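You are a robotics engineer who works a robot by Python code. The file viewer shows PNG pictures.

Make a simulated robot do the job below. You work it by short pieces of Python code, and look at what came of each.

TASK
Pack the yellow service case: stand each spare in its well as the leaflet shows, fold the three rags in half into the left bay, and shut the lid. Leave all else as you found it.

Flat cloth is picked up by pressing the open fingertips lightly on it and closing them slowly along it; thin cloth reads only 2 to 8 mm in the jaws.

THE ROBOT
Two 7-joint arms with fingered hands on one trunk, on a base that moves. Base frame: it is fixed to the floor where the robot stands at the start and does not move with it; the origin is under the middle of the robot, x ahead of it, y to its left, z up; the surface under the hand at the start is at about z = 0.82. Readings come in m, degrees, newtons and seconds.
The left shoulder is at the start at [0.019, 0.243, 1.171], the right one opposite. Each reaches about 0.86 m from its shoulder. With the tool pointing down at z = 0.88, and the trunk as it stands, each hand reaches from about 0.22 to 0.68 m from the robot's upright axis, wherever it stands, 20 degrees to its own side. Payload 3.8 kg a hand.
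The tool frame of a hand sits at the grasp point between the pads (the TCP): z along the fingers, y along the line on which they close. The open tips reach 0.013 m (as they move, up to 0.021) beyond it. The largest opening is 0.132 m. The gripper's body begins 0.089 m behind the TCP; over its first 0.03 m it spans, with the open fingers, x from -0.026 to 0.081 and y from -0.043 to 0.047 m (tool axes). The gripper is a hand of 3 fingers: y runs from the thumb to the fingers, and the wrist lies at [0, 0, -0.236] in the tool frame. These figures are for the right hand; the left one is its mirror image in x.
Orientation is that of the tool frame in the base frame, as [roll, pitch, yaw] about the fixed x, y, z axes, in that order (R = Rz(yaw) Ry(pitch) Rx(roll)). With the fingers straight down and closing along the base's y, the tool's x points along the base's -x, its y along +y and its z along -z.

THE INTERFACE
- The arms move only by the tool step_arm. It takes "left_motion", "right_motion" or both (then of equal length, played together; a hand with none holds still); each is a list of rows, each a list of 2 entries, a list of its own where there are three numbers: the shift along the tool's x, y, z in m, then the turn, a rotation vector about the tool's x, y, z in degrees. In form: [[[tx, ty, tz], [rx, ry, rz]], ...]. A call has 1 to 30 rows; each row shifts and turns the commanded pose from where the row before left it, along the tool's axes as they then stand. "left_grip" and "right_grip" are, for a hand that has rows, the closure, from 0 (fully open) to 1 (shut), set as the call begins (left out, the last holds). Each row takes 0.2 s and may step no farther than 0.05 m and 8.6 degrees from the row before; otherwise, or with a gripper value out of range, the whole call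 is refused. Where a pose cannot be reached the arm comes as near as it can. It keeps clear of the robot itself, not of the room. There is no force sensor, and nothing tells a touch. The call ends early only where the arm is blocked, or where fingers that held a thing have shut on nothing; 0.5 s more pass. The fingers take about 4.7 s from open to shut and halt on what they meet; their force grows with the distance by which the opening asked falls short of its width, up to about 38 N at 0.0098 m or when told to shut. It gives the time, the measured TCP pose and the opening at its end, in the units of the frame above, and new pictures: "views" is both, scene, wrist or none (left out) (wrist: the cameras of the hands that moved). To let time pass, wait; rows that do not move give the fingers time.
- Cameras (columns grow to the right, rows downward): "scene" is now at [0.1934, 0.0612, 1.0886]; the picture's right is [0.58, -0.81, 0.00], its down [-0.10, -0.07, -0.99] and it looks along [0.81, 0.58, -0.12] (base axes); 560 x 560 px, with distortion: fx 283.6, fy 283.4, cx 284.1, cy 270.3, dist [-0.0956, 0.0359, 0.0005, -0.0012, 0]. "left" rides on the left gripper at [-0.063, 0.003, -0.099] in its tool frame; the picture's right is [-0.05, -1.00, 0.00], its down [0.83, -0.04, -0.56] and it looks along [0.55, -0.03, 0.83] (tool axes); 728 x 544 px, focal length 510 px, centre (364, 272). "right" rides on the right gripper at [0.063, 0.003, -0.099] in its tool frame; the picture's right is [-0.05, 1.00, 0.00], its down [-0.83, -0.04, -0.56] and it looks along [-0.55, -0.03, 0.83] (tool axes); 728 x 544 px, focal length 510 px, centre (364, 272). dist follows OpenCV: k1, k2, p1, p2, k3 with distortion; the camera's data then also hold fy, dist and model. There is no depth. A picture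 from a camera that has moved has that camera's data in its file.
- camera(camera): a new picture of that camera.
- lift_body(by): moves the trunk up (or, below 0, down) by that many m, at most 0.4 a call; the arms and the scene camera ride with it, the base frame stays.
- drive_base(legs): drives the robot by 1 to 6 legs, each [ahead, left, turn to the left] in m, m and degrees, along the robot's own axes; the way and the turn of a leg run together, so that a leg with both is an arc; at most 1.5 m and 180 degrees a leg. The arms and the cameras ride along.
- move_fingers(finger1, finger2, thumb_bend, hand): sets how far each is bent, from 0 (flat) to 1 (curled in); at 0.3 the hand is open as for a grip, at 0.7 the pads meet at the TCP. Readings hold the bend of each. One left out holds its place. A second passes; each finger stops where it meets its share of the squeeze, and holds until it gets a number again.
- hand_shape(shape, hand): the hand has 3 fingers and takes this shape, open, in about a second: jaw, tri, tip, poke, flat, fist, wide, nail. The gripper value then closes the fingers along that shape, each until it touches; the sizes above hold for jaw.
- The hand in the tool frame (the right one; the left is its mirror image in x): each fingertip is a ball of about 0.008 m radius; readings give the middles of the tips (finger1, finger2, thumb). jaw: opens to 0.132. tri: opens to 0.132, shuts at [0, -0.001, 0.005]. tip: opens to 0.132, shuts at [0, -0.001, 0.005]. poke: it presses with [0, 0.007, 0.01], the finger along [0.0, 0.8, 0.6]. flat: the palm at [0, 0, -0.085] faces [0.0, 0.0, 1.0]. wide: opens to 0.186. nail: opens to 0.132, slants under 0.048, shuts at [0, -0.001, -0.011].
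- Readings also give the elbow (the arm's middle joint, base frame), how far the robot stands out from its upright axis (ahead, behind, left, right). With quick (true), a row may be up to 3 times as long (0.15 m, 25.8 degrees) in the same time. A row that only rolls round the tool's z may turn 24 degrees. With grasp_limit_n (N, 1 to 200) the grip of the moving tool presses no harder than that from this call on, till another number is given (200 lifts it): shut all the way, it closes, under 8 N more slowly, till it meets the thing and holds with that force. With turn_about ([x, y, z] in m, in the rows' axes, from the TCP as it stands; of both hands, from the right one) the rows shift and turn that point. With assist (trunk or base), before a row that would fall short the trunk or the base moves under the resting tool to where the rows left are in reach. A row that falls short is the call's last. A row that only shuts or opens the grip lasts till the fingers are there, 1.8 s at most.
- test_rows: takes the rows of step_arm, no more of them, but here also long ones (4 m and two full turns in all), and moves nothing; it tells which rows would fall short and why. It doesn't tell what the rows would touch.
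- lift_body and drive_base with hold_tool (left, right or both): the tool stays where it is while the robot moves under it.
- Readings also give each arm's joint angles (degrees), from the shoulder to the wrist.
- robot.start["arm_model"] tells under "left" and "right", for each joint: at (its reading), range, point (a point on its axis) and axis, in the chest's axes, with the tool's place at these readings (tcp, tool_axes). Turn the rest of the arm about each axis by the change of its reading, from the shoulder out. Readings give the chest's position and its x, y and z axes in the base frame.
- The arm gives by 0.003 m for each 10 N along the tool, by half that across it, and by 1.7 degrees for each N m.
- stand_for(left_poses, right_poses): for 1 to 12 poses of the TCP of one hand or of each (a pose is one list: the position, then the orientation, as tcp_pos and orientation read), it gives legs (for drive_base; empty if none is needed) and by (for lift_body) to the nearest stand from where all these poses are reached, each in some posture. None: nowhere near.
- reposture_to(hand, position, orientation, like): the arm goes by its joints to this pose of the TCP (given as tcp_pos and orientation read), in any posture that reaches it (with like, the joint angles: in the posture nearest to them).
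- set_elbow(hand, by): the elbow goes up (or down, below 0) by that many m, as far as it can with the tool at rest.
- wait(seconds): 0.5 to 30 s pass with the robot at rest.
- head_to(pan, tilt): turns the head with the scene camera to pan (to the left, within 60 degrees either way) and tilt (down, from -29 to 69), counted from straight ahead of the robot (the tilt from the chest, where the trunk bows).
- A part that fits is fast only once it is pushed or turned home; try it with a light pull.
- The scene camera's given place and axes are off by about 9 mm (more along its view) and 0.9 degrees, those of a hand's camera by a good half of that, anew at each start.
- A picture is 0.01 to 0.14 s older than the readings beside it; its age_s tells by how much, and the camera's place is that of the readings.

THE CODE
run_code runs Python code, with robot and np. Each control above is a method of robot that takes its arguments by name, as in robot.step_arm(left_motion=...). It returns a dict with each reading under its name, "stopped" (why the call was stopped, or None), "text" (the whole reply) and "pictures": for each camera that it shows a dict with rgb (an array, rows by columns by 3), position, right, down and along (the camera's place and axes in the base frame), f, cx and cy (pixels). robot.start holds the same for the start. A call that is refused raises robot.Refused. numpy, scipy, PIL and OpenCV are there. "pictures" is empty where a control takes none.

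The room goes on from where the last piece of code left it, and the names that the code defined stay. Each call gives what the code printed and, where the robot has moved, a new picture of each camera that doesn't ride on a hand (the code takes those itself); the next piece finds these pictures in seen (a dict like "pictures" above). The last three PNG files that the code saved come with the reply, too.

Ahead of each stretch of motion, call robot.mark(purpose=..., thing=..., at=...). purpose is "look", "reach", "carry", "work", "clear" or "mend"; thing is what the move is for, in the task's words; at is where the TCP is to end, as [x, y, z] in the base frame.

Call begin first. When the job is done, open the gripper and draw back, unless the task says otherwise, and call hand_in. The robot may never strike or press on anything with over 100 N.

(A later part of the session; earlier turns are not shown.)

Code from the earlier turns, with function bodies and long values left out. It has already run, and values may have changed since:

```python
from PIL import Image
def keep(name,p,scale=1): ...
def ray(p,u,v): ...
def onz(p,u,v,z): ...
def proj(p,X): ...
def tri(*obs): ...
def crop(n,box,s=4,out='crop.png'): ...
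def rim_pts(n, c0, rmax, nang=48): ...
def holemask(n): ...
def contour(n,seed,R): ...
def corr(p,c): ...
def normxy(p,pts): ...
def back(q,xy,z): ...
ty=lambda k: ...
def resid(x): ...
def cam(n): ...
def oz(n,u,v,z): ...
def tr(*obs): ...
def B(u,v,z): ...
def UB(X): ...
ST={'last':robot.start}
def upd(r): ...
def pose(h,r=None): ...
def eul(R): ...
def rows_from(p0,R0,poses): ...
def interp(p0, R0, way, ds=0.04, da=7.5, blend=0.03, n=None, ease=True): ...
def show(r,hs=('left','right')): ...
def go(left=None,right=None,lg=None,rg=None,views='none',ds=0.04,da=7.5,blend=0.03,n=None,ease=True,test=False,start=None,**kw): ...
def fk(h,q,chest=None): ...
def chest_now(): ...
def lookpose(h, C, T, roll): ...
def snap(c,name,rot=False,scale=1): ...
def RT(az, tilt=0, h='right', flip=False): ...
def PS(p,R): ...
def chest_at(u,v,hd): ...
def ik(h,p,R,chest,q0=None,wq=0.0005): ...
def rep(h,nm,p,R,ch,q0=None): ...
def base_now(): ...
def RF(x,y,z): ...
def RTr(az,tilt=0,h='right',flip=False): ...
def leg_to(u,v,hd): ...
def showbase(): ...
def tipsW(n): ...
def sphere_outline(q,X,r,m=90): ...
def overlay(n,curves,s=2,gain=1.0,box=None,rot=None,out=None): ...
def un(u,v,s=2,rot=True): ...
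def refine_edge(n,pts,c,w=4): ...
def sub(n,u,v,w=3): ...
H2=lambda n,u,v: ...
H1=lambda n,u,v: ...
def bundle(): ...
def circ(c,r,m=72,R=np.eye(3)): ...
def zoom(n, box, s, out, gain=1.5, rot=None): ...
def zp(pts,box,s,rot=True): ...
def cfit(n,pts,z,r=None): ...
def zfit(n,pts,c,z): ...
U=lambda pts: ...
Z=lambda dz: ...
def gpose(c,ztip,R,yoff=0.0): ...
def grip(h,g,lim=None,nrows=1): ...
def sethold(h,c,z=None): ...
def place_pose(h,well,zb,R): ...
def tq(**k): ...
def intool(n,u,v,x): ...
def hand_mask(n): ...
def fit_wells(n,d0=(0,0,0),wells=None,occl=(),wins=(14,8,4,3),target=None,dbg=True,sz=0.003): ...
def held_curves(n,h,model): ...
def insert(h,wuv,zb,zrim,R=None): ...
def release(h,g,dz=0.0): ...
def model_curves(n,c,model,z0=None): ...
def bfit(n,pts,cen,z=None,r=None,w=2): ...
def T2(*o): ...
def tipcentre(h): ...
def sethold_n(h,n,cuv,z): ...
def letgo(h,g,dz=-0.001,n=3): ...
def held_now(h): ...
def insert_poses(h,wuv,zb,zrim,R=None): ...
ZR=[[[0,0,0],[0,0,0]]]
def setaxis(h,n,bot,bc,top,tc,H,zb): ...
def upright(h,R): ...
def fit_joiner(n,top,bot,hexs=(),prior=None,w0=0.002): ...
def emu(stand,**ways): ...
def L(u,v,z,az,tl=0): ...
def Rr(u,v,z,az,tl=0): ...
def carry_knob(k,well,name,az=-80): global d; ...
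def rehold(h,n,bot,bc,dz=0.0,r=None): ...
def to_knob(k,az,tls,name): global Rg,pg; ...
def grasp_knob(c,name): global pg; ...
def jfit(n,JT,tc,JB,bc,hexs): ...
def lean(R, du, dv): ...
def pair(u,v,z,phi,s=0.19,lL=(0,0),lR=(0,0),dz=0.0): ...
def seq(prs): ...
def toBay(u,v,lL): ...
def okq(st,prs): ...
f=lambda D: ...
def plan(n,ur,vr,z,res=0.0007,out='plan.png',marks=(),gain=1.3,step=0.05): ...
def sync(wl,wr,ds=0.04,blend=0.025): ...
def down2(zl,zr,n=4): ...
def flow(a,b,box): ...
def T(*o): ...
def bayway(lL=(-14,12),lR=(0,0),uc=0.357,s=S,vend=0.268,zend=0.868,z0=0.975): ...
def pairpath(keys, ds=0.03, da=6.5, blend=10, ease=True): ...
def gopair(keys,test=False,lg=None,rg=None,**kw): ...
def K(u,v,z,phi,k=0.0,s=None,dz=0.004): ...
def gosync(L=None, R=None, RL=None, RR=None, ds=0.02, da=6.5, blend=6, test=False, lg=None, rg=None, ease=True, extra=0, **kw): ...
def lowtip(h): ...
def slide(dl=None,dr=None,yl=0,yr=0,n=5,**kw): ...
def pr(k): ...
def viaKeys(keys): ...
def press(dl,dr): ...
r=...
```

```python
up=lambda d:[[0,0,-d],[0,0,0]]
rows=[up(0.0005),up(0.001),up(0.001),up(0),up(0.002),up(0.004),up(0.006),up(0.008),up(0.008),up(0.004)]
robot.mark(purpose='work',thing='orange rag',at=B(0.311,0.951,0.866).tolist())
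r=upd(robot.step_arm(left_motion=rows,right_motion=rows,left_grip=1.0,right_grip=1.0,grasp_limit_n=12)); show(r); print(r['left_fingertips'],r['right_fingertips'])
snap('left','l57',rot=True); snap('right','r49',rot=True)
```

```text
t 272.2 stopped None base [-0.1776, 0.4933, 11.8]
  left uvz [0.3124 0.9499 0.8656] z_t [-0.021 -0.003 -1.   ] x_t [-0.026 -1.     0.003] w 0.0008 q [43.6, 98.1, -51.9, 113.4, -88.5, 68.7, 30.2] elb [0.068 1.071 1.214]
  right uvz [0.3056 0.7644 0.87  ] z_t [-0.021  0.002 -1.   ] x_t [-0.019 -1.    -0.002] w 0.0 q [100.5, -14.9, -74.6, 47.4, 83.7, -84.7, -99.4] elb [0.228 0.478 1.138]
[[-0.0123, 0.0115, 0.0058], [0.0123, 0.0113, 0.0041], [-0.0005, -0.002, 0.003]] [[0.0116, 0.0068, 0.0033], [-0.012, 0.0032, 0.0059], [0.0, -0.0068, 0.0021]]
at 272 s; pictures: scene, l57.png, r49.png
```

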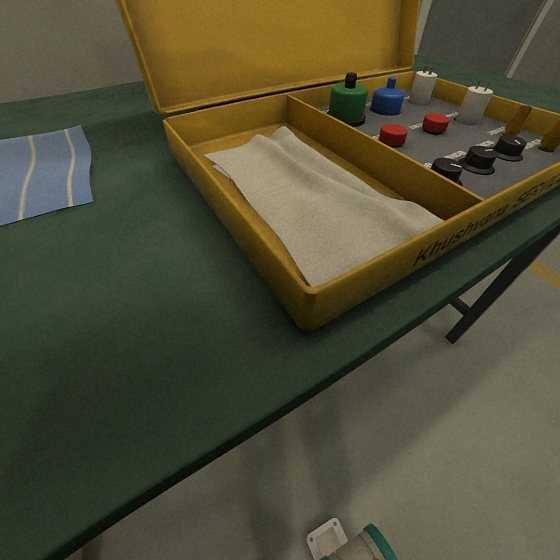

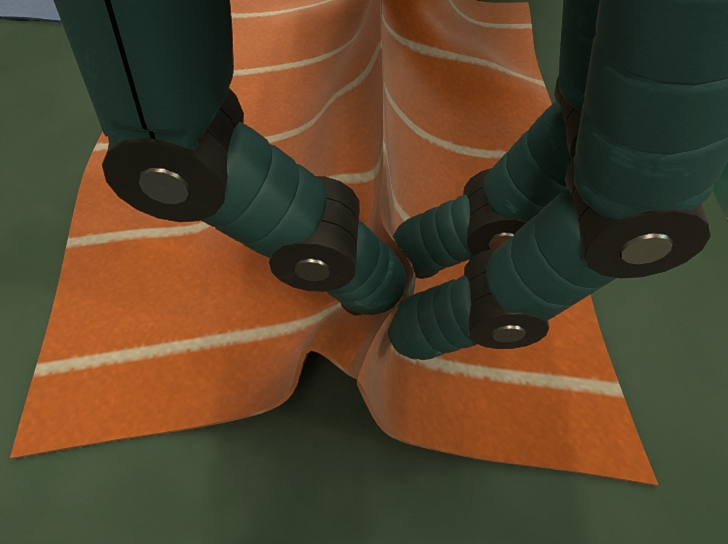

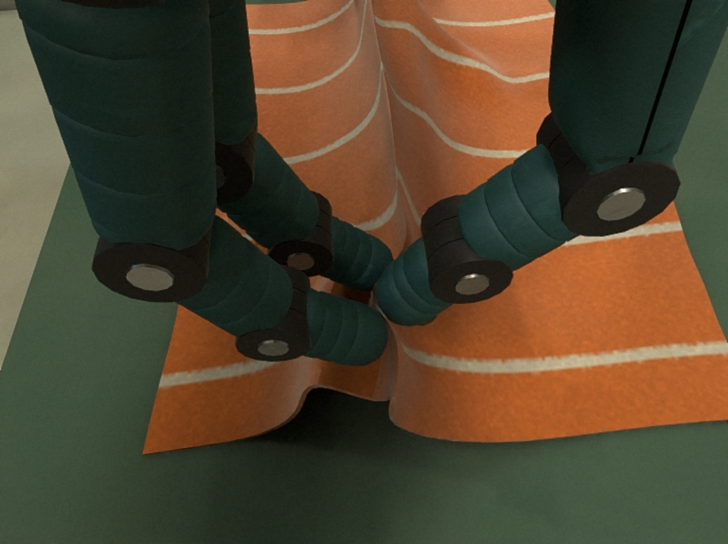

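```python
def pinchpt(h):
    p,R=pose(h); t=np.array(ST['last'][h+'_fingertips']); return UB(p+R@((t[:2].mean(0)+t[2])/2))
print(pinchpt('left'),pinchpt('right'))
print('L far',UB(oz('l57',*un(11,458,1),0.822)),'L near',UB(oz('l57',*un(657,485,1),0.822)),'R near',UB(oz('r49',*un(143,454,1),0.826)),'R far edge',UB(oz('r49',*un(727,419,1),0.826)),UB(oz('r49',*un(727,340,1),0.826)),UB(oz('r49',*un(682,225,1),0.826)))
i1=plan('l57',(0.17,0.47),(0.71,1.01),0.821,res=0.0005,out='p1.png',step=0.02); i2=plan('r49',(0.17,0.47),(0.71,1.01),0.825,res=0.0005,out='p2.png',step=0.02)
Image.fromarray(np.hstack([i1,i2])).save('p2.png')
i1=plan('l56',(0.17,0.47),(0.71,1.01),0.821,res=0.0005,out='p1.png',step=0.02); i2=plan('r48',(0.17,0.47),(0.71,1.01),0.825,res=0.0005,out='p1.png',step=0.02)
Image.fromarray(np.hstack([i1,i2])).save('p1.png')
```

```text
[0.3077 0.9503 0.8617] [0.3065 0.7645 0.8666]
L far [0.4129 0.9836 0.822 ] L near [0.2353 0.9883 0.822 ] R near [0.2325 0.7405 0.826 ] R far edge [0.4076 0.7362 0.826 ] [0.4197 0.7614 0.826 ] [0.4252 0.8093 0.826 ]
at 272 s; pictures: p2.png, p1.png
```

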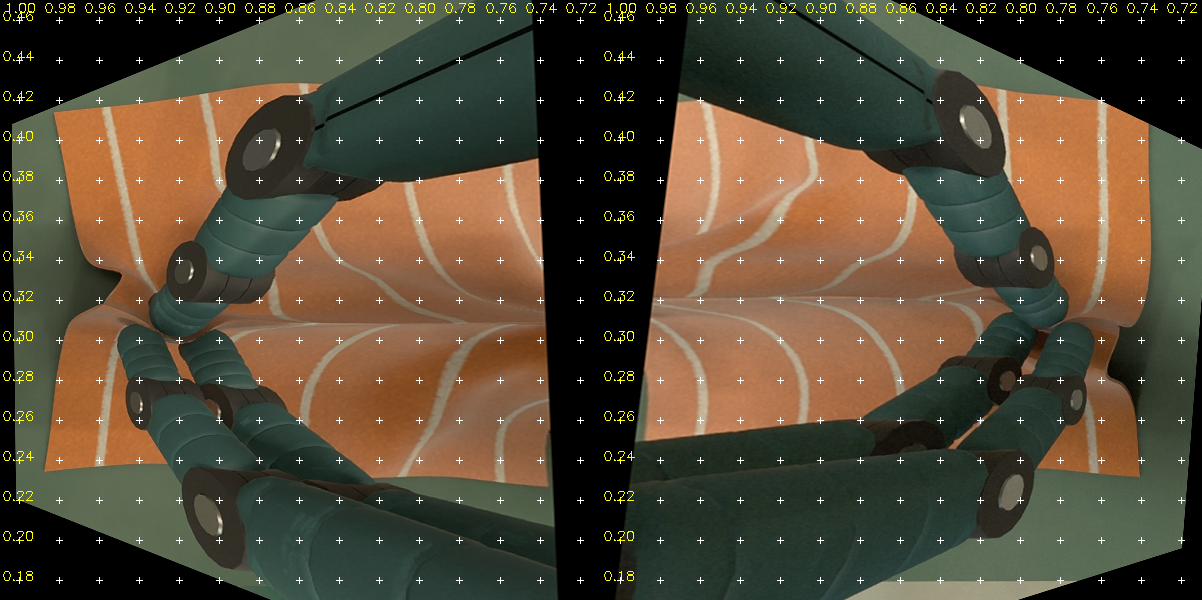

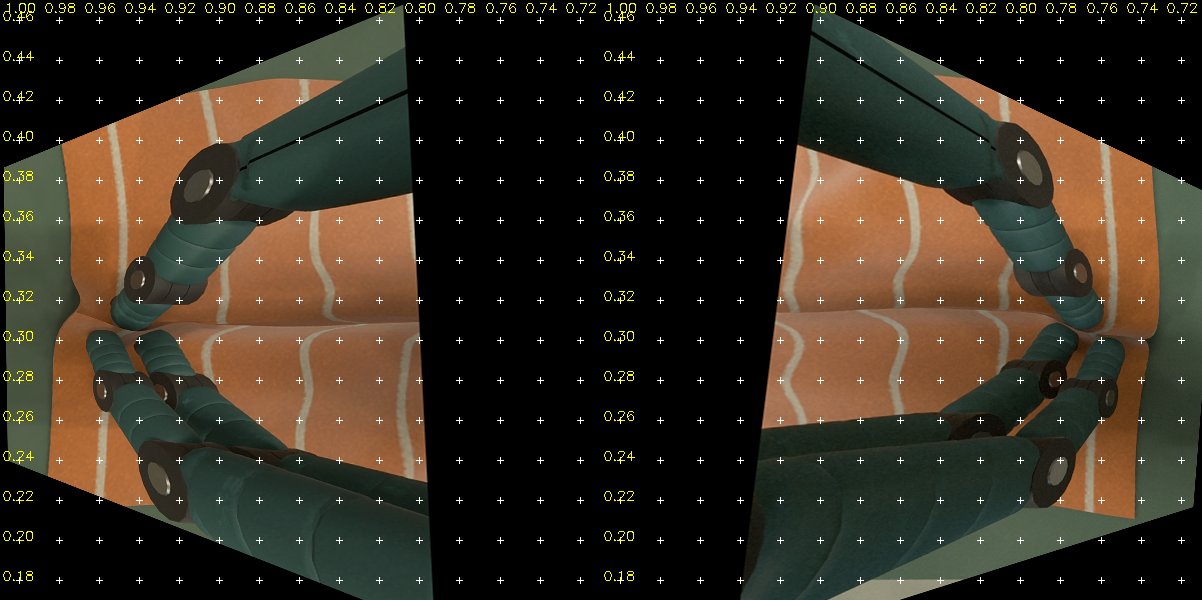

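```python
S=0.1856
keysA=[K(0.309,0.857,0.8606,87.9),K(0.311,0.853,0.96,87.9),K(0.318,0.80,1.0,78,0.1),K(0.335,0.66,1.012,50,0.45),K(0.35,0.49,1.015,0,1),K(0.356,0.395,1.012,0,1)]
t=gopair(keysA,test=True,ds=0.03)
if 'every row' in t['text']:
    robot.mark(purpose='carry',thing='orange rag',at=B(0.448,0.395,1.017).tolist())
    r=gopair(keysA,ds=0.03)
    print(r['left_fingertips'],r['right_fingertips'])
    snap('left','l58',rot=True); snap('right','r50',rot=True); snap('scene','s21',scale=2)
```

```text
24 rows every row is in reach
left fingertips at the last pose, as now bent (base frame): [[0.348, 0.507, 1.013], [0.325, 0.501, 1.008], [0.339, 0.492, 1.014]]
right fingertips at the last pose, as now bent (base frame): [[0.146, 0.45, 1.017], [0.17, 0.452, 1.016], [0.161, 0.44, 1.018]]
t 277.6 stopped None base [-0.1776, 0.4934, 11.8]
  left uvz [0.4476 0.3958 1.0162] z_t [ 0.242 -0.138 -0.96 ] x_t [-0.97  -0.019 -0.242] w 0.0008 q [99.1, 19.5, -61.6, 78.3, -105.9, 90.6, -10.7] elb [0.313 0.712 1.188]
  right uvz [0.2627 0.3938 1.0203] z_t [ 0.07   0.002 -0.998] x_t [-0.998 -0.002 -0.07 ] w 0.0 q [90.2, 57.2, -56.4, 133.0, 97.6, -98.3, 3.5] elb [0.238 0.098 1.209]
[[-0.0119, 0.0101, 0.0048], [0.0123, 0.0113, 0.0041], [-0.0005, -0.002, 0.003]] [[0.0116, 0.0068, 0.0033], [-0.0123, 0.0017, 0.006], [0.0, -0.0068, 0.0021]]
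at 280 s; pictures: scene, l58.png, r50.png, s21.png
```

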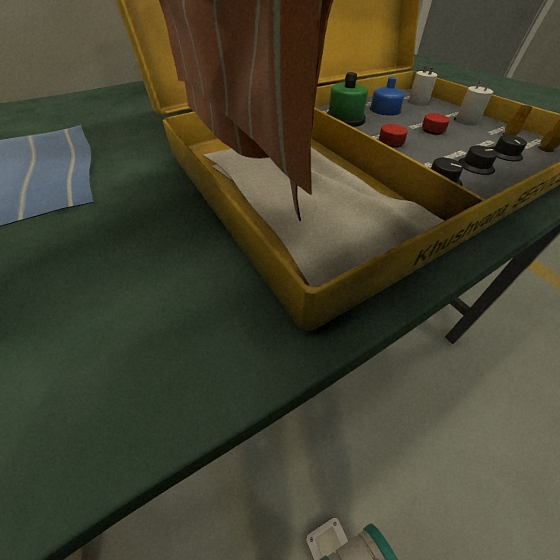

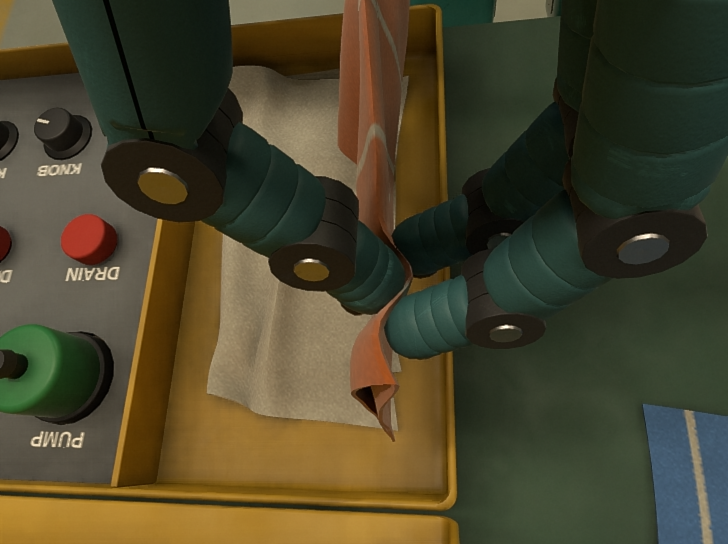

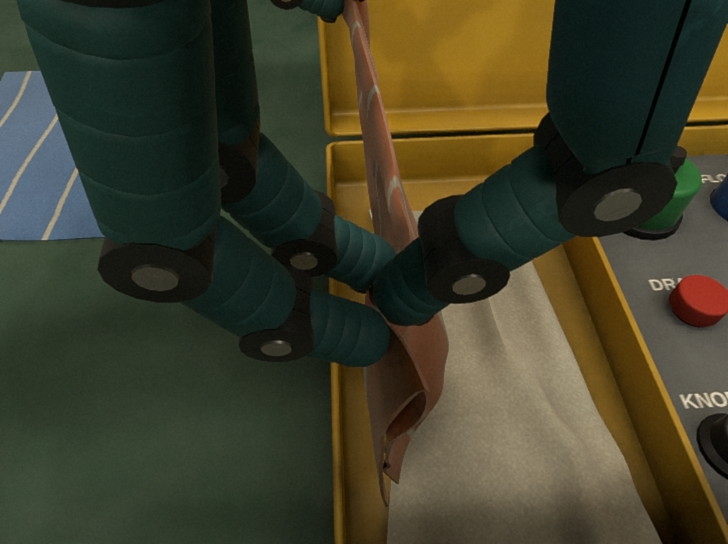

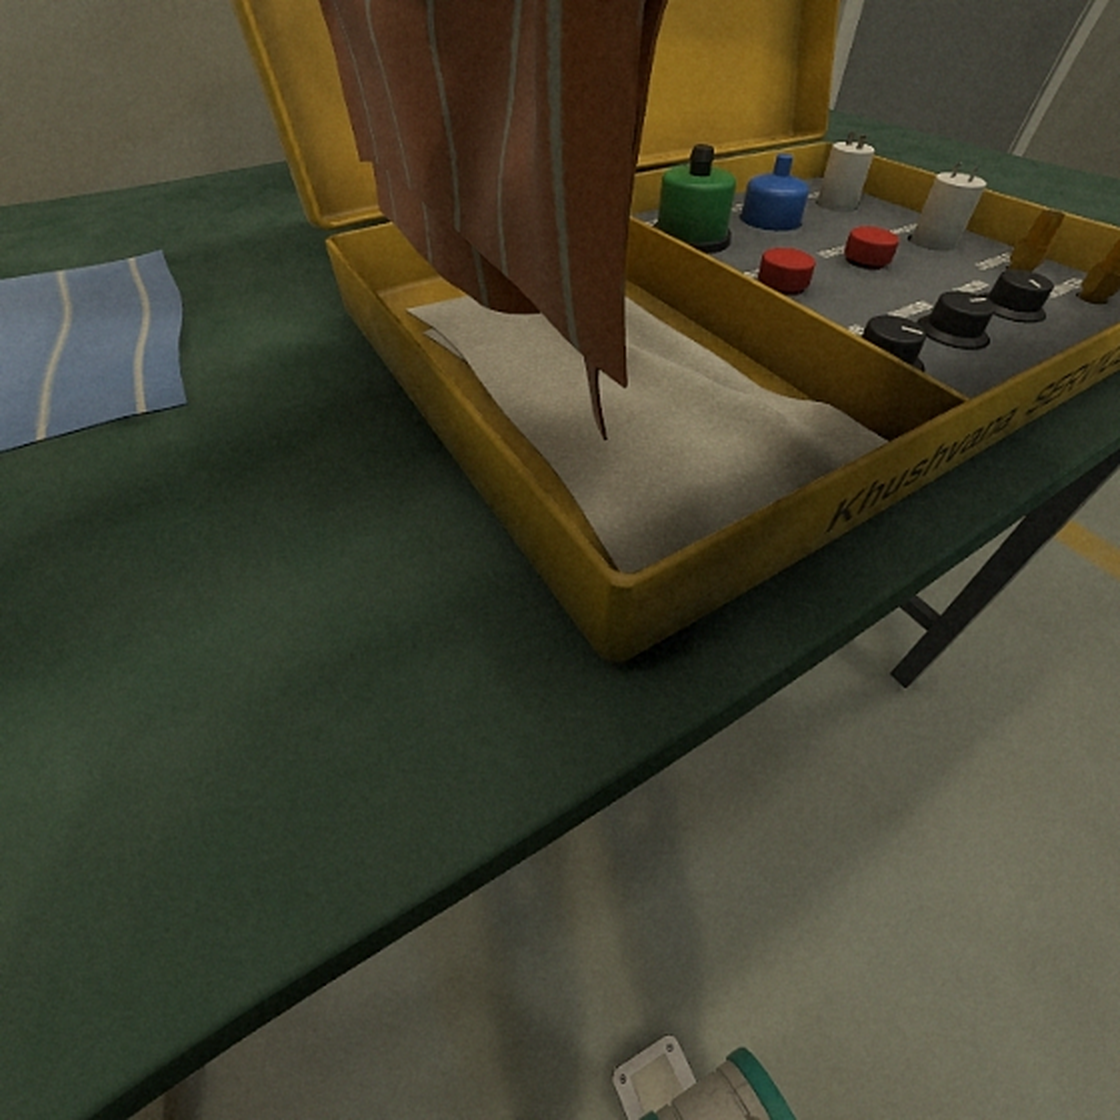

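```python
print('bot near',T(('s21',302.5,220),('r50',*un(387,505,1))))
print('top near',T(('s21',313,193.5),('r50',*un(397,484,1))))
print('top far',T(('s21',179,80),('l58',*un(394,440,1))))
print('bot far',T(('s21',189,103.5),('l58',*un(394,440,1))),T(('s21',189,103.5),('l58',*un(380,425,1))))
print('bot mid',T(('s21',262,156),('l58',*un(340,150,1))))
zoom('l58',(320,300,460,470),5,'z.png')
```

```text
bot near (array([0.2447, 0.3909, 0.8853]), [0.0022, 0.0022])
top near (array([0.2475, 0.3851, 0.9014]), [0.0001, 0.0001])
top far (array([0.4839, 0.3903, 0.9137]), [0.0006, 0.0006])
bot far (array([0.4829, 0.3867, 0.8894]), [0.0006, 0.0006]) (array([0.4774, 0.3842, 0.8913]), [0.0031, 0.0031])
bot mid (array([0.3312, 0.3656, 0.8886]), [0.0089, 0.0089])
at 280 s; pictures: z.png
```

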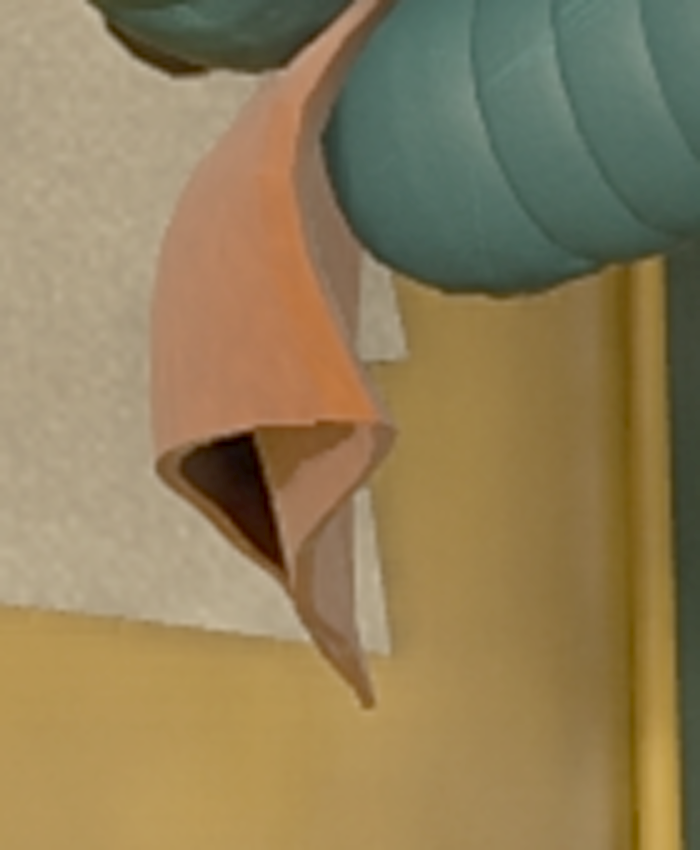

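```python
keysB=[K(0.356,0.395,1.012,0,1),K(0.353,0.396,0.966,0,1),K(0.353,0.382,0.944,0,1),K(0.353,0.335,0.897,0,1),K(0.353,0.286,0.864,0,1)]
t=gopair(keysB,test=True,ds=0.016,blend=6)
if 'every row' in t['text']:
    robot.mark(purpose='carry',thing='orange rag',at=B(0.446,0.286,0.869).tolist())
    r=gopair(keysB,ds=0.016,blend=6)
    print(r['left_grip_width'],r['right_grip_width'],r['right_fingertips'])
    snap('left','l59',rot=True); snap('right','r51',rot=True); snap('scene','s22',scale=2)
```

```text
14 rows every row is in reach
left fingertips at the last pose, as now bent (base frame): [[0.371, 0.399, 0.866], [0.348, 0.394, 0.861], [0.362, 0.385, 0.866]]
right fingertips at the last pose, as now bent (base frame): [[0.169, 0.345, 0.87], [0.193, 0.346, 0.869], [0.184, 0.334, 0.871]]
t 282.8 stopped None base [-0.1776, 0.4934, 11.8]
  left uvz [0.4437 0.2876 0.8692] z_t [ 0.239 -0.138 -0.961] x_t [-0.971 -0.019 -0.239] w 0.0008 q [95.0, -5.8, -70.5, 45.1, -113.4, 73.9, -17.0] elb [0.263 0.591 1.124]
  right uvz [0.26   0.2863 0.8735] z_t [ 0.068  0.002 -0.998] x_t [-0.998  0.    -0.068] w 0.0 q [65.5, 74.6, -65.5, 137.3, 73.6, -81.7, -13.9] elb [0.142 0.008 1.153]
0.0008 0.0 [[0.0116, 0.0068, 0.0033], [-0.0123, 0.0017, 0.006], [0.0, -0.0068, 0.0021]]
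at 283 s; pictures: scene, l59.png, r51.png, s22.png
```

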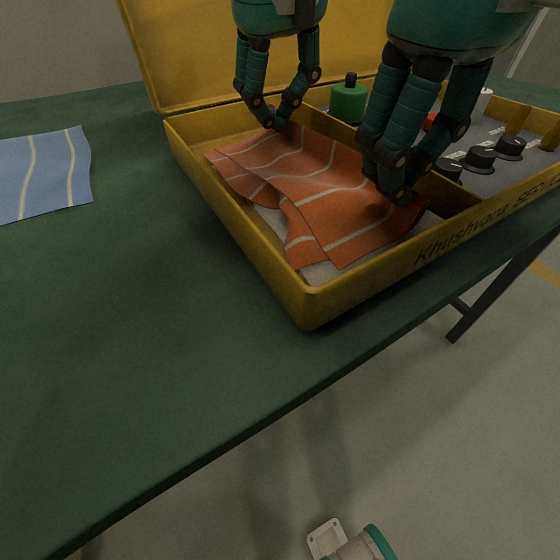

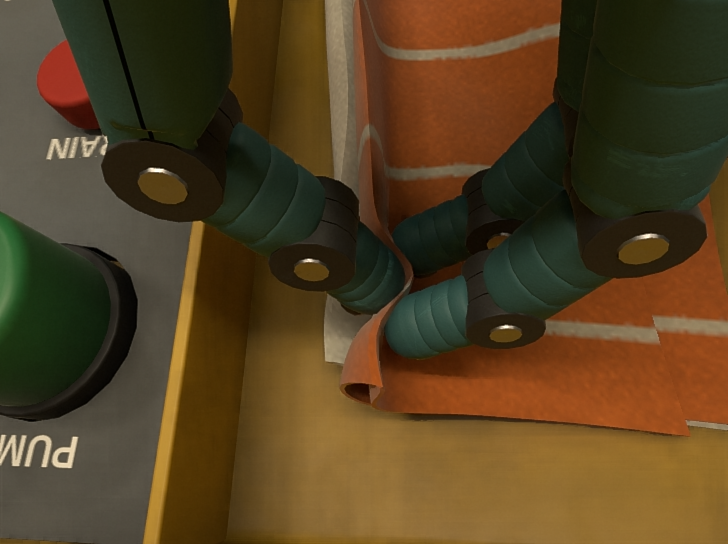

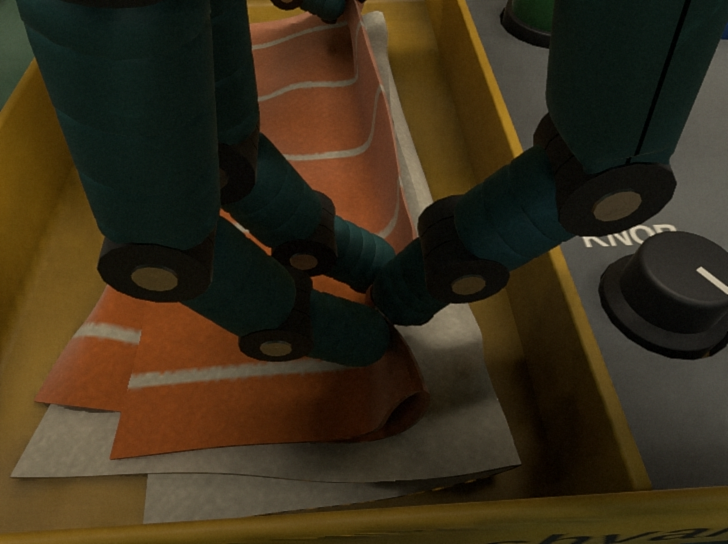

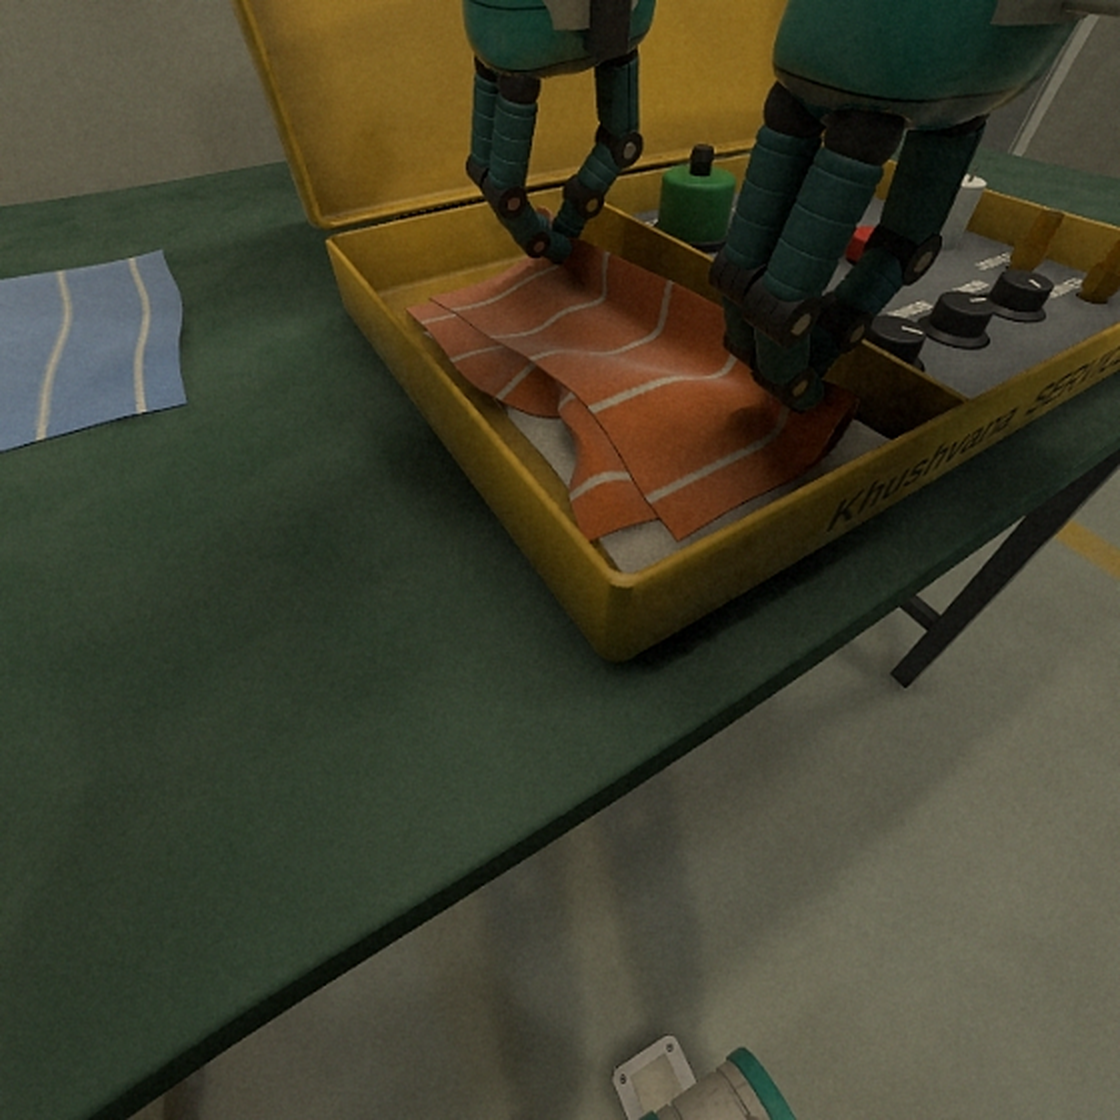

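```python
r=slide((0.001,-0.010,0),(-0.001,-0.010,-0.001),n=2)
robot.mark(purpose='clear',thing='orange rag',at=B(0.445,0.30,0.94).tolist())
a={}
for h,dv in (('left',0.004),('right',0.004)):
    p,R=pose(h); a[h+'_motion']=[[[0,0,0],[0,0,0]]]*3+rows_from(p,R,[(p+B(0,dv*k,dz),R) for k,dz in ((0.3,0.003),(0.6,0.008),(1,0.017),(2,0.03),(3,0.045),(4,0.058),(5,0.066))])
r=upd(robot.step_arm(**a,left_grip=1-0.035/0.132,right_grip=1-0.03/0.132)); show(r)
snap('left','l60',rot=True); snap('right','r52',rot=True); snap('scene','s23',scale=2)
```

```text
t 283.6 stopped None base [-0.1776, 0.4933, 11.8]
  left uvz [0.4449 0.2779 0.8688] z_t [ 0.239 -0.138 -0.961] x_t [-0.971 -0.019 -0.239] w 0.0008 q [96.1, -8.8, -70.0, 39.6, -112.8, 73.0, -19.2] elb [0.254 0.575 1.127]
  right uvz [0.2593 0.2763 0.8724] z_t [ 0.07   0.002 -0.998] x_t [-0.998  0.002 -0.07 ] w 0.0 q [64.6, 76.6, -65.3, 137.4, 73.6, -80.5, -15.5] elb [0.133 0.002 1.158]
t 286.7 stopped None base [-0.1776, 0.4934, 11.8]
  left uvz [0.4446 0.2978 0.9348] z_t [ 0.239 -0.138 -0.961] x_t [-0.971 -0.019 -0.239] w 0.0354 q [99.1, -0.7, -66.0, 52.7, -111.7, 81.0, -15.2] elb [0.279 0.608 1.155]
  right uvz [0.2579 0.2967 0.9386] z_t [ 0.07  -0.    -0.998] x_t [-0.998  0.002 -0.07 ] w 0.0299 q [73.2, 76.0, -59.8, 139.7, 85.4, -87.2, -11.8] elb [0.15  0.012 1.185]
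at 287 s; pictures: scene, l60.png, r52.png, s23.png
```

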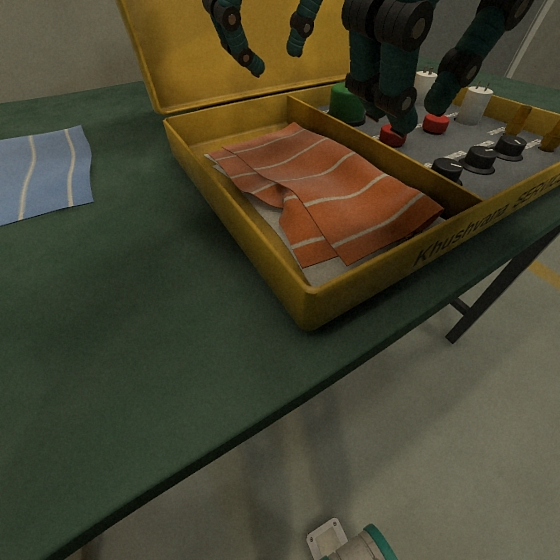

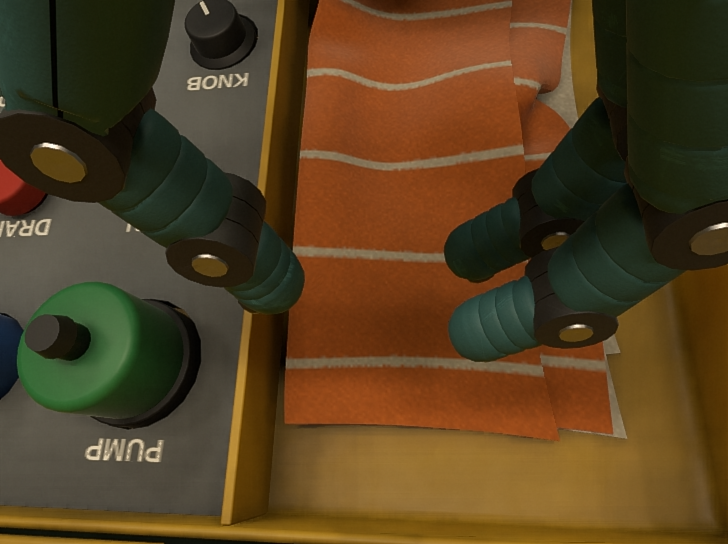

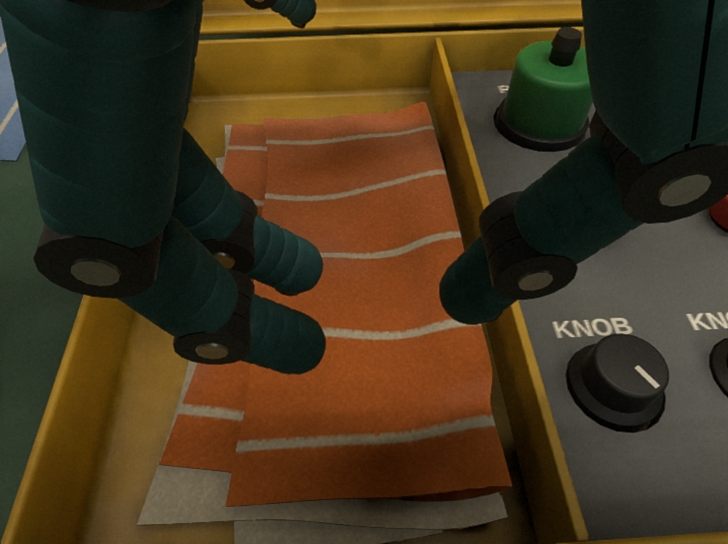

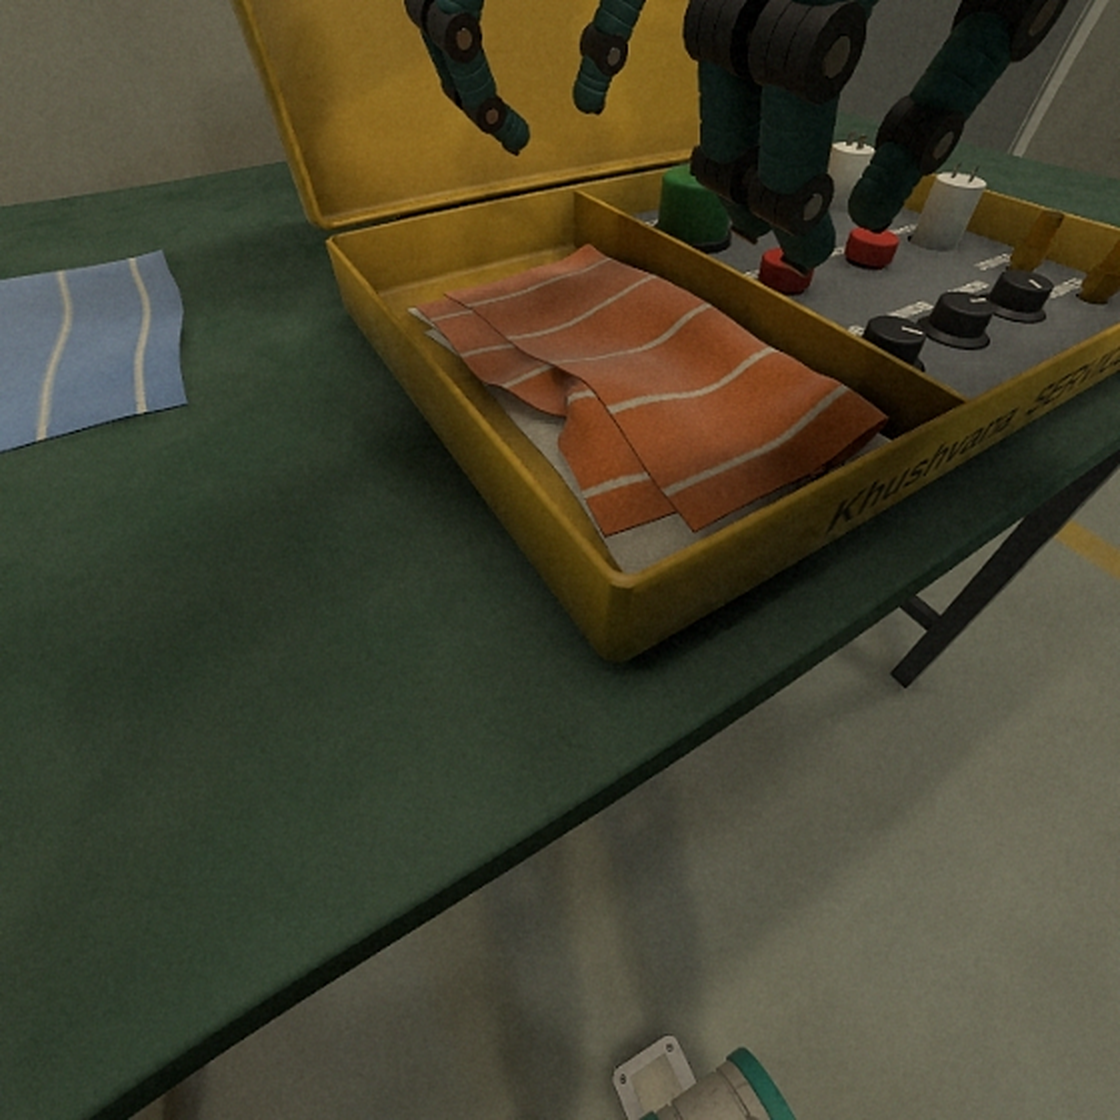

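```python
print('fold near',T(('s23',444.5,209),('r52',*un(511,487,1))))
print('fold far',T(('s23',295,121.5),('r52',*un(425,102,1)),('l60',*un(284,423,1))))
print('top near',T(('s23',346.5,266),('r52',*un(227,506,1))),'bot near',T(('s23',302.5,267),('r52',*un(160,465,1))))
print('top far',T(('r52',*un(265,118,1)),('l60',*un(559,440,1))),'bot far',T(('r52',*un(231,124,1)),('l60',*un(613,434,1))))
print('stripe3 fold',T(('s23',355,154),('r52',*un(460,234,1))),'stripe4 fold',T(('s23',388,174),('r52',*un(470,320,1))))
print('stripe3 top edge',T(('s23',276,181),('l60',*un(523,149,1))),'stripe4 top edge',T(('s23',304,204),('l60',*un(511,63,1))))
showbase()
```

```text
fold near (array([0.2311, 0.2492, 0.8498]), [0.0001, 0.0001])
fold far (array([0.475 , 0.2482, 0.8446]), [0.0006, 0.0007, 0.0002])
top near (array([0.2348, 0.3558, 0.8328]), [0.0002, 0.0002]) bot near (array([0.2524, 0.3852, 0.8318]), [0.0003, 0.0003])
top far (array([0.4795, 0.3555, 0.8347]), [0.0, 0.0]) bot far (array([0.4769, 0.3774, 0.8326]), [0.0012, 0.0012])
stripe3 fold (array([0.3554, 0.2453, 0.8466]), [0.001, 0.001]) stripe4 fold (array([0.3005, 0.2507, 0.8504]), [0.0014, 0.0014])
stripe3 top edge (array([0.3537, 0.3508, 0.8442]), [0.001, 0.001]) stripe4 top edge (array([0.3055, 0.3495, 0.8452]), [0.0007, 0.0007])
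base uv [-0.052   0.5218  0.    ] hd -2.299999999999999
at 287 s; pictures: none, as the robot has not moved
```

```python
S=0.188
def blueway(uc=0.588,vc=0.638,phi=90):
    return [pr(k) for k in [K(0.35,0.47,0.95,0,0.8),K(0.45,0.60,0.95,50,0.4),K(uc,vc,0.935,phi),K(uc,vc,0.828,phi),K(uc-0.01,vc,0.98,phi),K(0.45,0.60,1.01,50,0.45),K(0.35,0.49,1.015,0,1),K(0.356,0.395,1.012,0,1),K(0.353,0.396,0.966,0,1),K(0.353,0.29,0.87,0,1)]]
for st in [(-0.052,0.521,-2.3),(-0.02,0.54,0),(-0.01,0.53,3),(0.0,0.52,5),(0.0,0.53,0),(0.02,0.52,0),(0.03,0.53,0),(-0.02,0.58,0),(-0.02,0.5,10),(0,0.5,8),(-0.03,0.6,-3),(0.0,0.58,-8),(0.02,0.55,-8)]:
    print(st,emu(st,**seq(blueway())))
```

```text
(-0.052, 0.521, -2.3) right hand would fall short: row 3, 4, 5 (row 3: the arm is stretched; short by 0.046 m and 9.0 degrees; another posture of the arm reaches the last pose; with assist the robot looks for a place from 
(-0.02, 0.54, 0) right hand would fall short: row 4, 10 (row 4: the arm is stretched; short by 0.047 m and 0.0 degrees; another posture of the arm reaches the last pose; with assist the robot looks for a place from wh
(-0.01, 0.53, 3) right hand would fall short: row 8, 9, 10 (row 8: joint 4, 6 at its end (1 is at the shoulder); short by 0.009 m and 0.0 degrees; another posture of the arm reaches the last pose; with assist the robo
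(0.0, 0.52, 5) right hand would fall short: row 8, 9, 10 (row 8: joint 4, 6 at its end (1 is at the shoulder); short by 0.034 m and 0.0 degrees; the last pose is in reach with the trunk moved by -0.3 m; with assist 
(0.0, 0.53, 0) right hand would fall short: row 9, 10 (row 9: joint 4, 6 at its end (1 is at the shoulder); short by 0.047 m and 0.0 degrees; another posture of the arm reaches the last pose; with assist the robot l
(0.02, 0.52, 0) right hand would fall short: row 1, 8, 9, 10 (row 1: the arm would meet the robot's body; short by 0.024 m and 0.0 degrees; the last pose is in reach with the trunk moved by -0.3 m; with assist the ro
(0.03, 0.53, 0) right hand would fall short: row 1, 2, 8, 9, 10 (row 1: the arm would meet the robot's body; short by 0.024 m and 0.0 degrees; the last pose is in reach with the trunk moved by -0.3 m; with assist the
(-0.02, 0.58, 0) right hand would fall short: row 9, 10 (row 9: joint 4, 6 at its end (1 is at the shoulder); short by 0.034 m and 0.0 degrees; another posture of the arm reaches the last pose; with assist the robot l
(-0.02, 0.5, 10) left hand would fall short: row 4 (row 4: the arm is stretched; short by 0.021 m and 0.0 degrees; the last pose is in reach with the trunk moved by -0.1 m; with assist the robot looks for a place from
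(0, 0.5, 8) right hand would fall short: row 1, 8, 9, 10 (row 1: the arm would meet the robot's body; short by 0.006 m and 0.0 degrees; the last pose is in reach with the trunk moved by -0.3 m; with assist the ro
(-0.03, 0.6, -3) left hand would fall short: row 10 (row 10: joint 2 at its end (1 is at the shoulder); short by 0.021 m and 0.0 degrees; the last pose is in reach with the trunk moved by -0.05 m; with assist the robo
(0.0, 0.58, -8) right hand would fall short: row 4 (row 4: the arm is stretched; short by 0.047 m and 0.0 degrees; another posture of the arm reaches the last pose; with assist the robot looks for a place from which 
(0.02, 0.55, -8) right hand would fall short: row 1, 9, 10 (row 1: the arm would meet the robot's body; short by 0.011 m and 0.0 degrees; another posture of the arm reaches the last pose; with assist the robot looks f
at 287 s; pictures: scene
```

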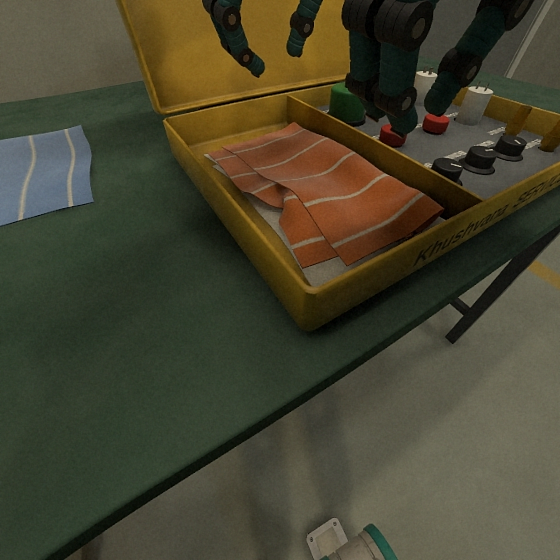

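```python
import itertools,time
good=[];t0=time.time()
for u,v,hd in itertools.product((-0.025,-0.01),(0.50,0.53,0.56,0.59),(2,5,8,12)):
    s=emu((u,v,hd),**seq(blueway()))
    if 'every' in s: good.append((u,v,hd))
    print((u,v,hd),s[:105])
print(good,time.time()-t0)
```

```text
(-0.025, 0.5, 2) right hand would fall short: row 3, 4, 5, 10 (row 3: the arm is stretched; short by 0.012 m and 2.0 degre
(-0.025, 0.5, 5) right hand would fall short: row 4, 10 (row 4: the arm is stretched; short by 0.059 m and 0.0 degrees; an
(-0.025, 0.5, 8) right hand would fall short: row 9, 10 (row 9: joint 4, 6 at its end (1 is at the shoulder); short by 0.0
(-0.025, 0.5, 12) left hand would fall short: row 3, 4, 5 (row 3: the arm is stretched; short by 0.006 m and 2.0 degrees; t
(-0.025, 0.53, 2) right hand would fall short: row 4, 10 (row 4: the arm is stretched; short by 0.06 m and 0.0 degrees; ano
(-0.025, 0.53, 5) right hand would fall short: row 9, 10 (row 9: joint 4, 6 at its end (1 is at the shoulder); short by 0.0
(-0.025, 0.53, 8) right hand would fall short: row 8, 9, 10 (row 8: joint 4 at its end (1 is at the shoulder); short by 0.0
(-0.025, 0.53, 12) left hand would fall short: row 3, 4, 5, 10 (row 3: the arm is stretched; short by 0.007 m and 3.0 degree
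(-0.025, 0.56, 2) right hand would fall short: row 9, 10 (row 9: joint 4, 6 at its end (1 is at the shoulder); short by 0.0
(-0.025, 0.56, 5) left hand would fall short: row 10 (row 10: joint 2 at its end (1 is at the shoulder); short by 0.012 m a
(-0.025, 0.56, 8) left hand would fall short: row 4, 10 (row 4: the arm is stretched; short by 0.017 m and 0.0 degrees; the
(-0.025, 0.56, 12) left hand would fall short: row 3, 4, 5, 10 (row 3: the arm is stretched; short by 0.009 m and 3.0 degree
(-0.025, 0.59, 2) left hand would fall short: row 10 (row 10: joint 2 at its end (1 is at the shoulder); short by 0.03 m an
(-0.025, 0.59, 5) left hand would fall short: row 10 (row 10: joint 2 at its end (1 is at the shoulder); short by 0.045 m a
(-0.025, 0.59, 8) left hand would fall short: row 4, 10 (row 4: the arm is stretched; short by 0.048 m and 0.0 degrees; the
(-0.025, 0.59, 12) left hand would fall short: row 3, 4, 5, 10 (row 3: the arm is stretched; short by 0.014 m and 5.0 degree
(-0.01, 0.5, 2) right hand would fall short: row 1, 4, 10 (row 1: the arm would meet the robot's body; short by 0.006 m a
(-0.01, 0.5, 5) right hand would fall short: row 9, 10 (row 9: joint 4, 6 at its end (1 is at the shoulder); short by 0.0
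(-0.01, 0.5, 8) right hand would fall short: row 8, 9, 10 (row 8: joint 4, 6 at its end (1 is at the shoulder); short by 
(-0.01, 0.5, 12) left hand would fall short: row 4 (row 4: the arm is stretched; short by 0.009 m and 0.0 degrees; the las
(-0.01, 0.53, 2) right hand would fall short: row 9, 10 (row 9: joint 4, 6 at its end (1 is at the shoulder); short by 0.0
(-0.01, 0.53, 5) right hand would fall short: row 8, 9, 10 (row 8: joint 4, 6 at its end (1 is at the shoulder); short by 
(-0.01, 0.53, 8) right hand would fall short: row 8, 9, 10 (row 8: joint 4, 6 at its end (1 is at the shoulder); short by 
(-0.01, 0.53, 12) left hand would fall short: row 4, 10 (row 4: the arm is stretched; short by 0.012 m and 0.0 degrees; the
(-0.01, 0.56, 2) right hand would fall short: row 8, 9, 10 (row 8: joint 4, 6 at its end (1 is at the shoulder); short by 
(-0.01, 0.56, 5) left hand would fall short: row 10 (row 10: the arm would meet the other arm; short by 0.008 m and 0.0 de
(-0.01, 0.56, 8) left hand would fall short: row 10 (row 10: the arm would meet the other arm; short by 0.03 m and 0.0 deg
(-0.01, 0.56, 12) left hand would fall short: row 4, 10 (row 4: the arm is stretched; short by 0.024 m and 0.0 degrees; the
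(-0.01, 0.59, 2) left hand would fall short: row 10 (row 10: joint 2 at its end (1 is at the shoulder); short by 0.018 m a
(-0.01, 0.59, 5) left hand would fall short: row 10 (row 10: the arm would meet the other arm; short by 0.043 m and 0.0 de
(-0.01, 0.59, 8) left hand would fall short: row 10 (row 10: the arm would meet the other arm; short by 0.071 m and 0.0 de
(-0.01, 0.59, 12) left hand would fall short: row 4, 10 (row 4: the arm is stretched; short by 0.058 m and 0.0 degrees; no 
[] 23.989275455474854
at 287 s; pictures: scene
```

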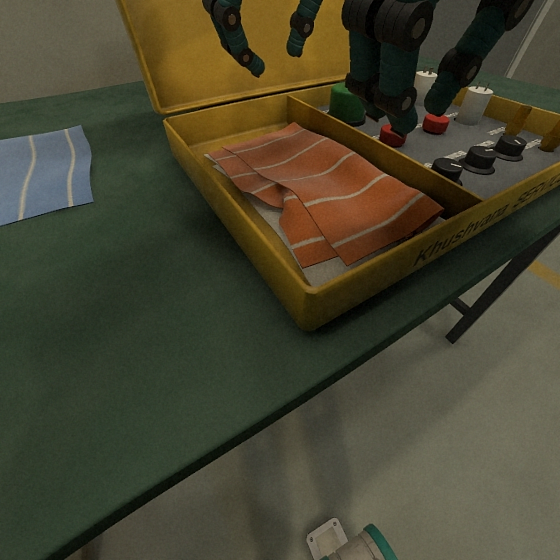

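```python
print(emu((0.028,0.518,-2.3),**seq(blueway()[1:6])))
print(emu((0.018,0.518,-2.3),**seq(blueway()[1:6])))
a=viaKeys([K(0.35,0.40,0.945,0,0.9),K(0.352,0.49,0.945,5,0.8),K(0.42,0.60,0.945,50,0.4),K(0.508,0.641,0.935,90,0)])
if gosync(**a,ds=0.04,da=7.5,test=True):
    robot.mark(purpose='reach',thing='blue rag',at=B(0.588,0.733,0.94).tolist())
    r=gosync(**a,ds=0.04,da=7.5,lg=1-0.07/0.132,rg=1-0.07/0.132)
    if not r['stopped']:
        r=upd(robot.drive_base(legs=[[0.08,0,0]])); show(r); showbase()
        snap('left','l61',rot=True); snap('right','r53',rot=True)
```

```text
every row is in reach
every row is in reach
18 rows every row is in reach
t 290.8 stopped None base [-0.1776, 0.4933, 11.8]
  left uvz [0.5097 0.7349 0.941 ] z_t [-0.003 -0.    -1.   ] x_t [ 0.002 -1.     0.   ] w 0.0694 q [78.7, 51.4, -53.8, 77.7, -99.6, 97.8, 42.6] elb [0.273 0.913 1.143]
  right uvz [0.5091 0.5467 0.944 ] z_t [ 0.  0. -1.] x_t [ 0.002 -1.     0.   ] w 0.0697 q [99.7, 13.0, -69.4, 44.7, 85.7, -91.0, -130.8] elb [0.293 0.34  1.177]
t 292.4 stopped None base [-0.1013, 0.507, 11.5]
  left uvz [0.5897 0.7309 0.9415] z_t [-0.002  0.    -1.   ] x_t [-0.002 -1.     0.   ] w 0.0694 q [78.7, 51.4, -53.8, 77.8, -99.7, 97.8, 42.5] elb [0.353 0.909 1.143]
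  right uvz [0.5889 0.5427 0.9444] z_t [ 0.002 -0.    -1.   ] x_t [-0.002 -1.     0.   ] w 0.0697 q [99.7, 13.1, -69.4, 45.1, 85.6, -91.0, -130.5] elb [0.373 0.336 1.177]
base uv [0.0253 0.5164 0.    ] hd -2.5999999999999996
at 292 s; pictures: scene, l61.png, r53.png
```

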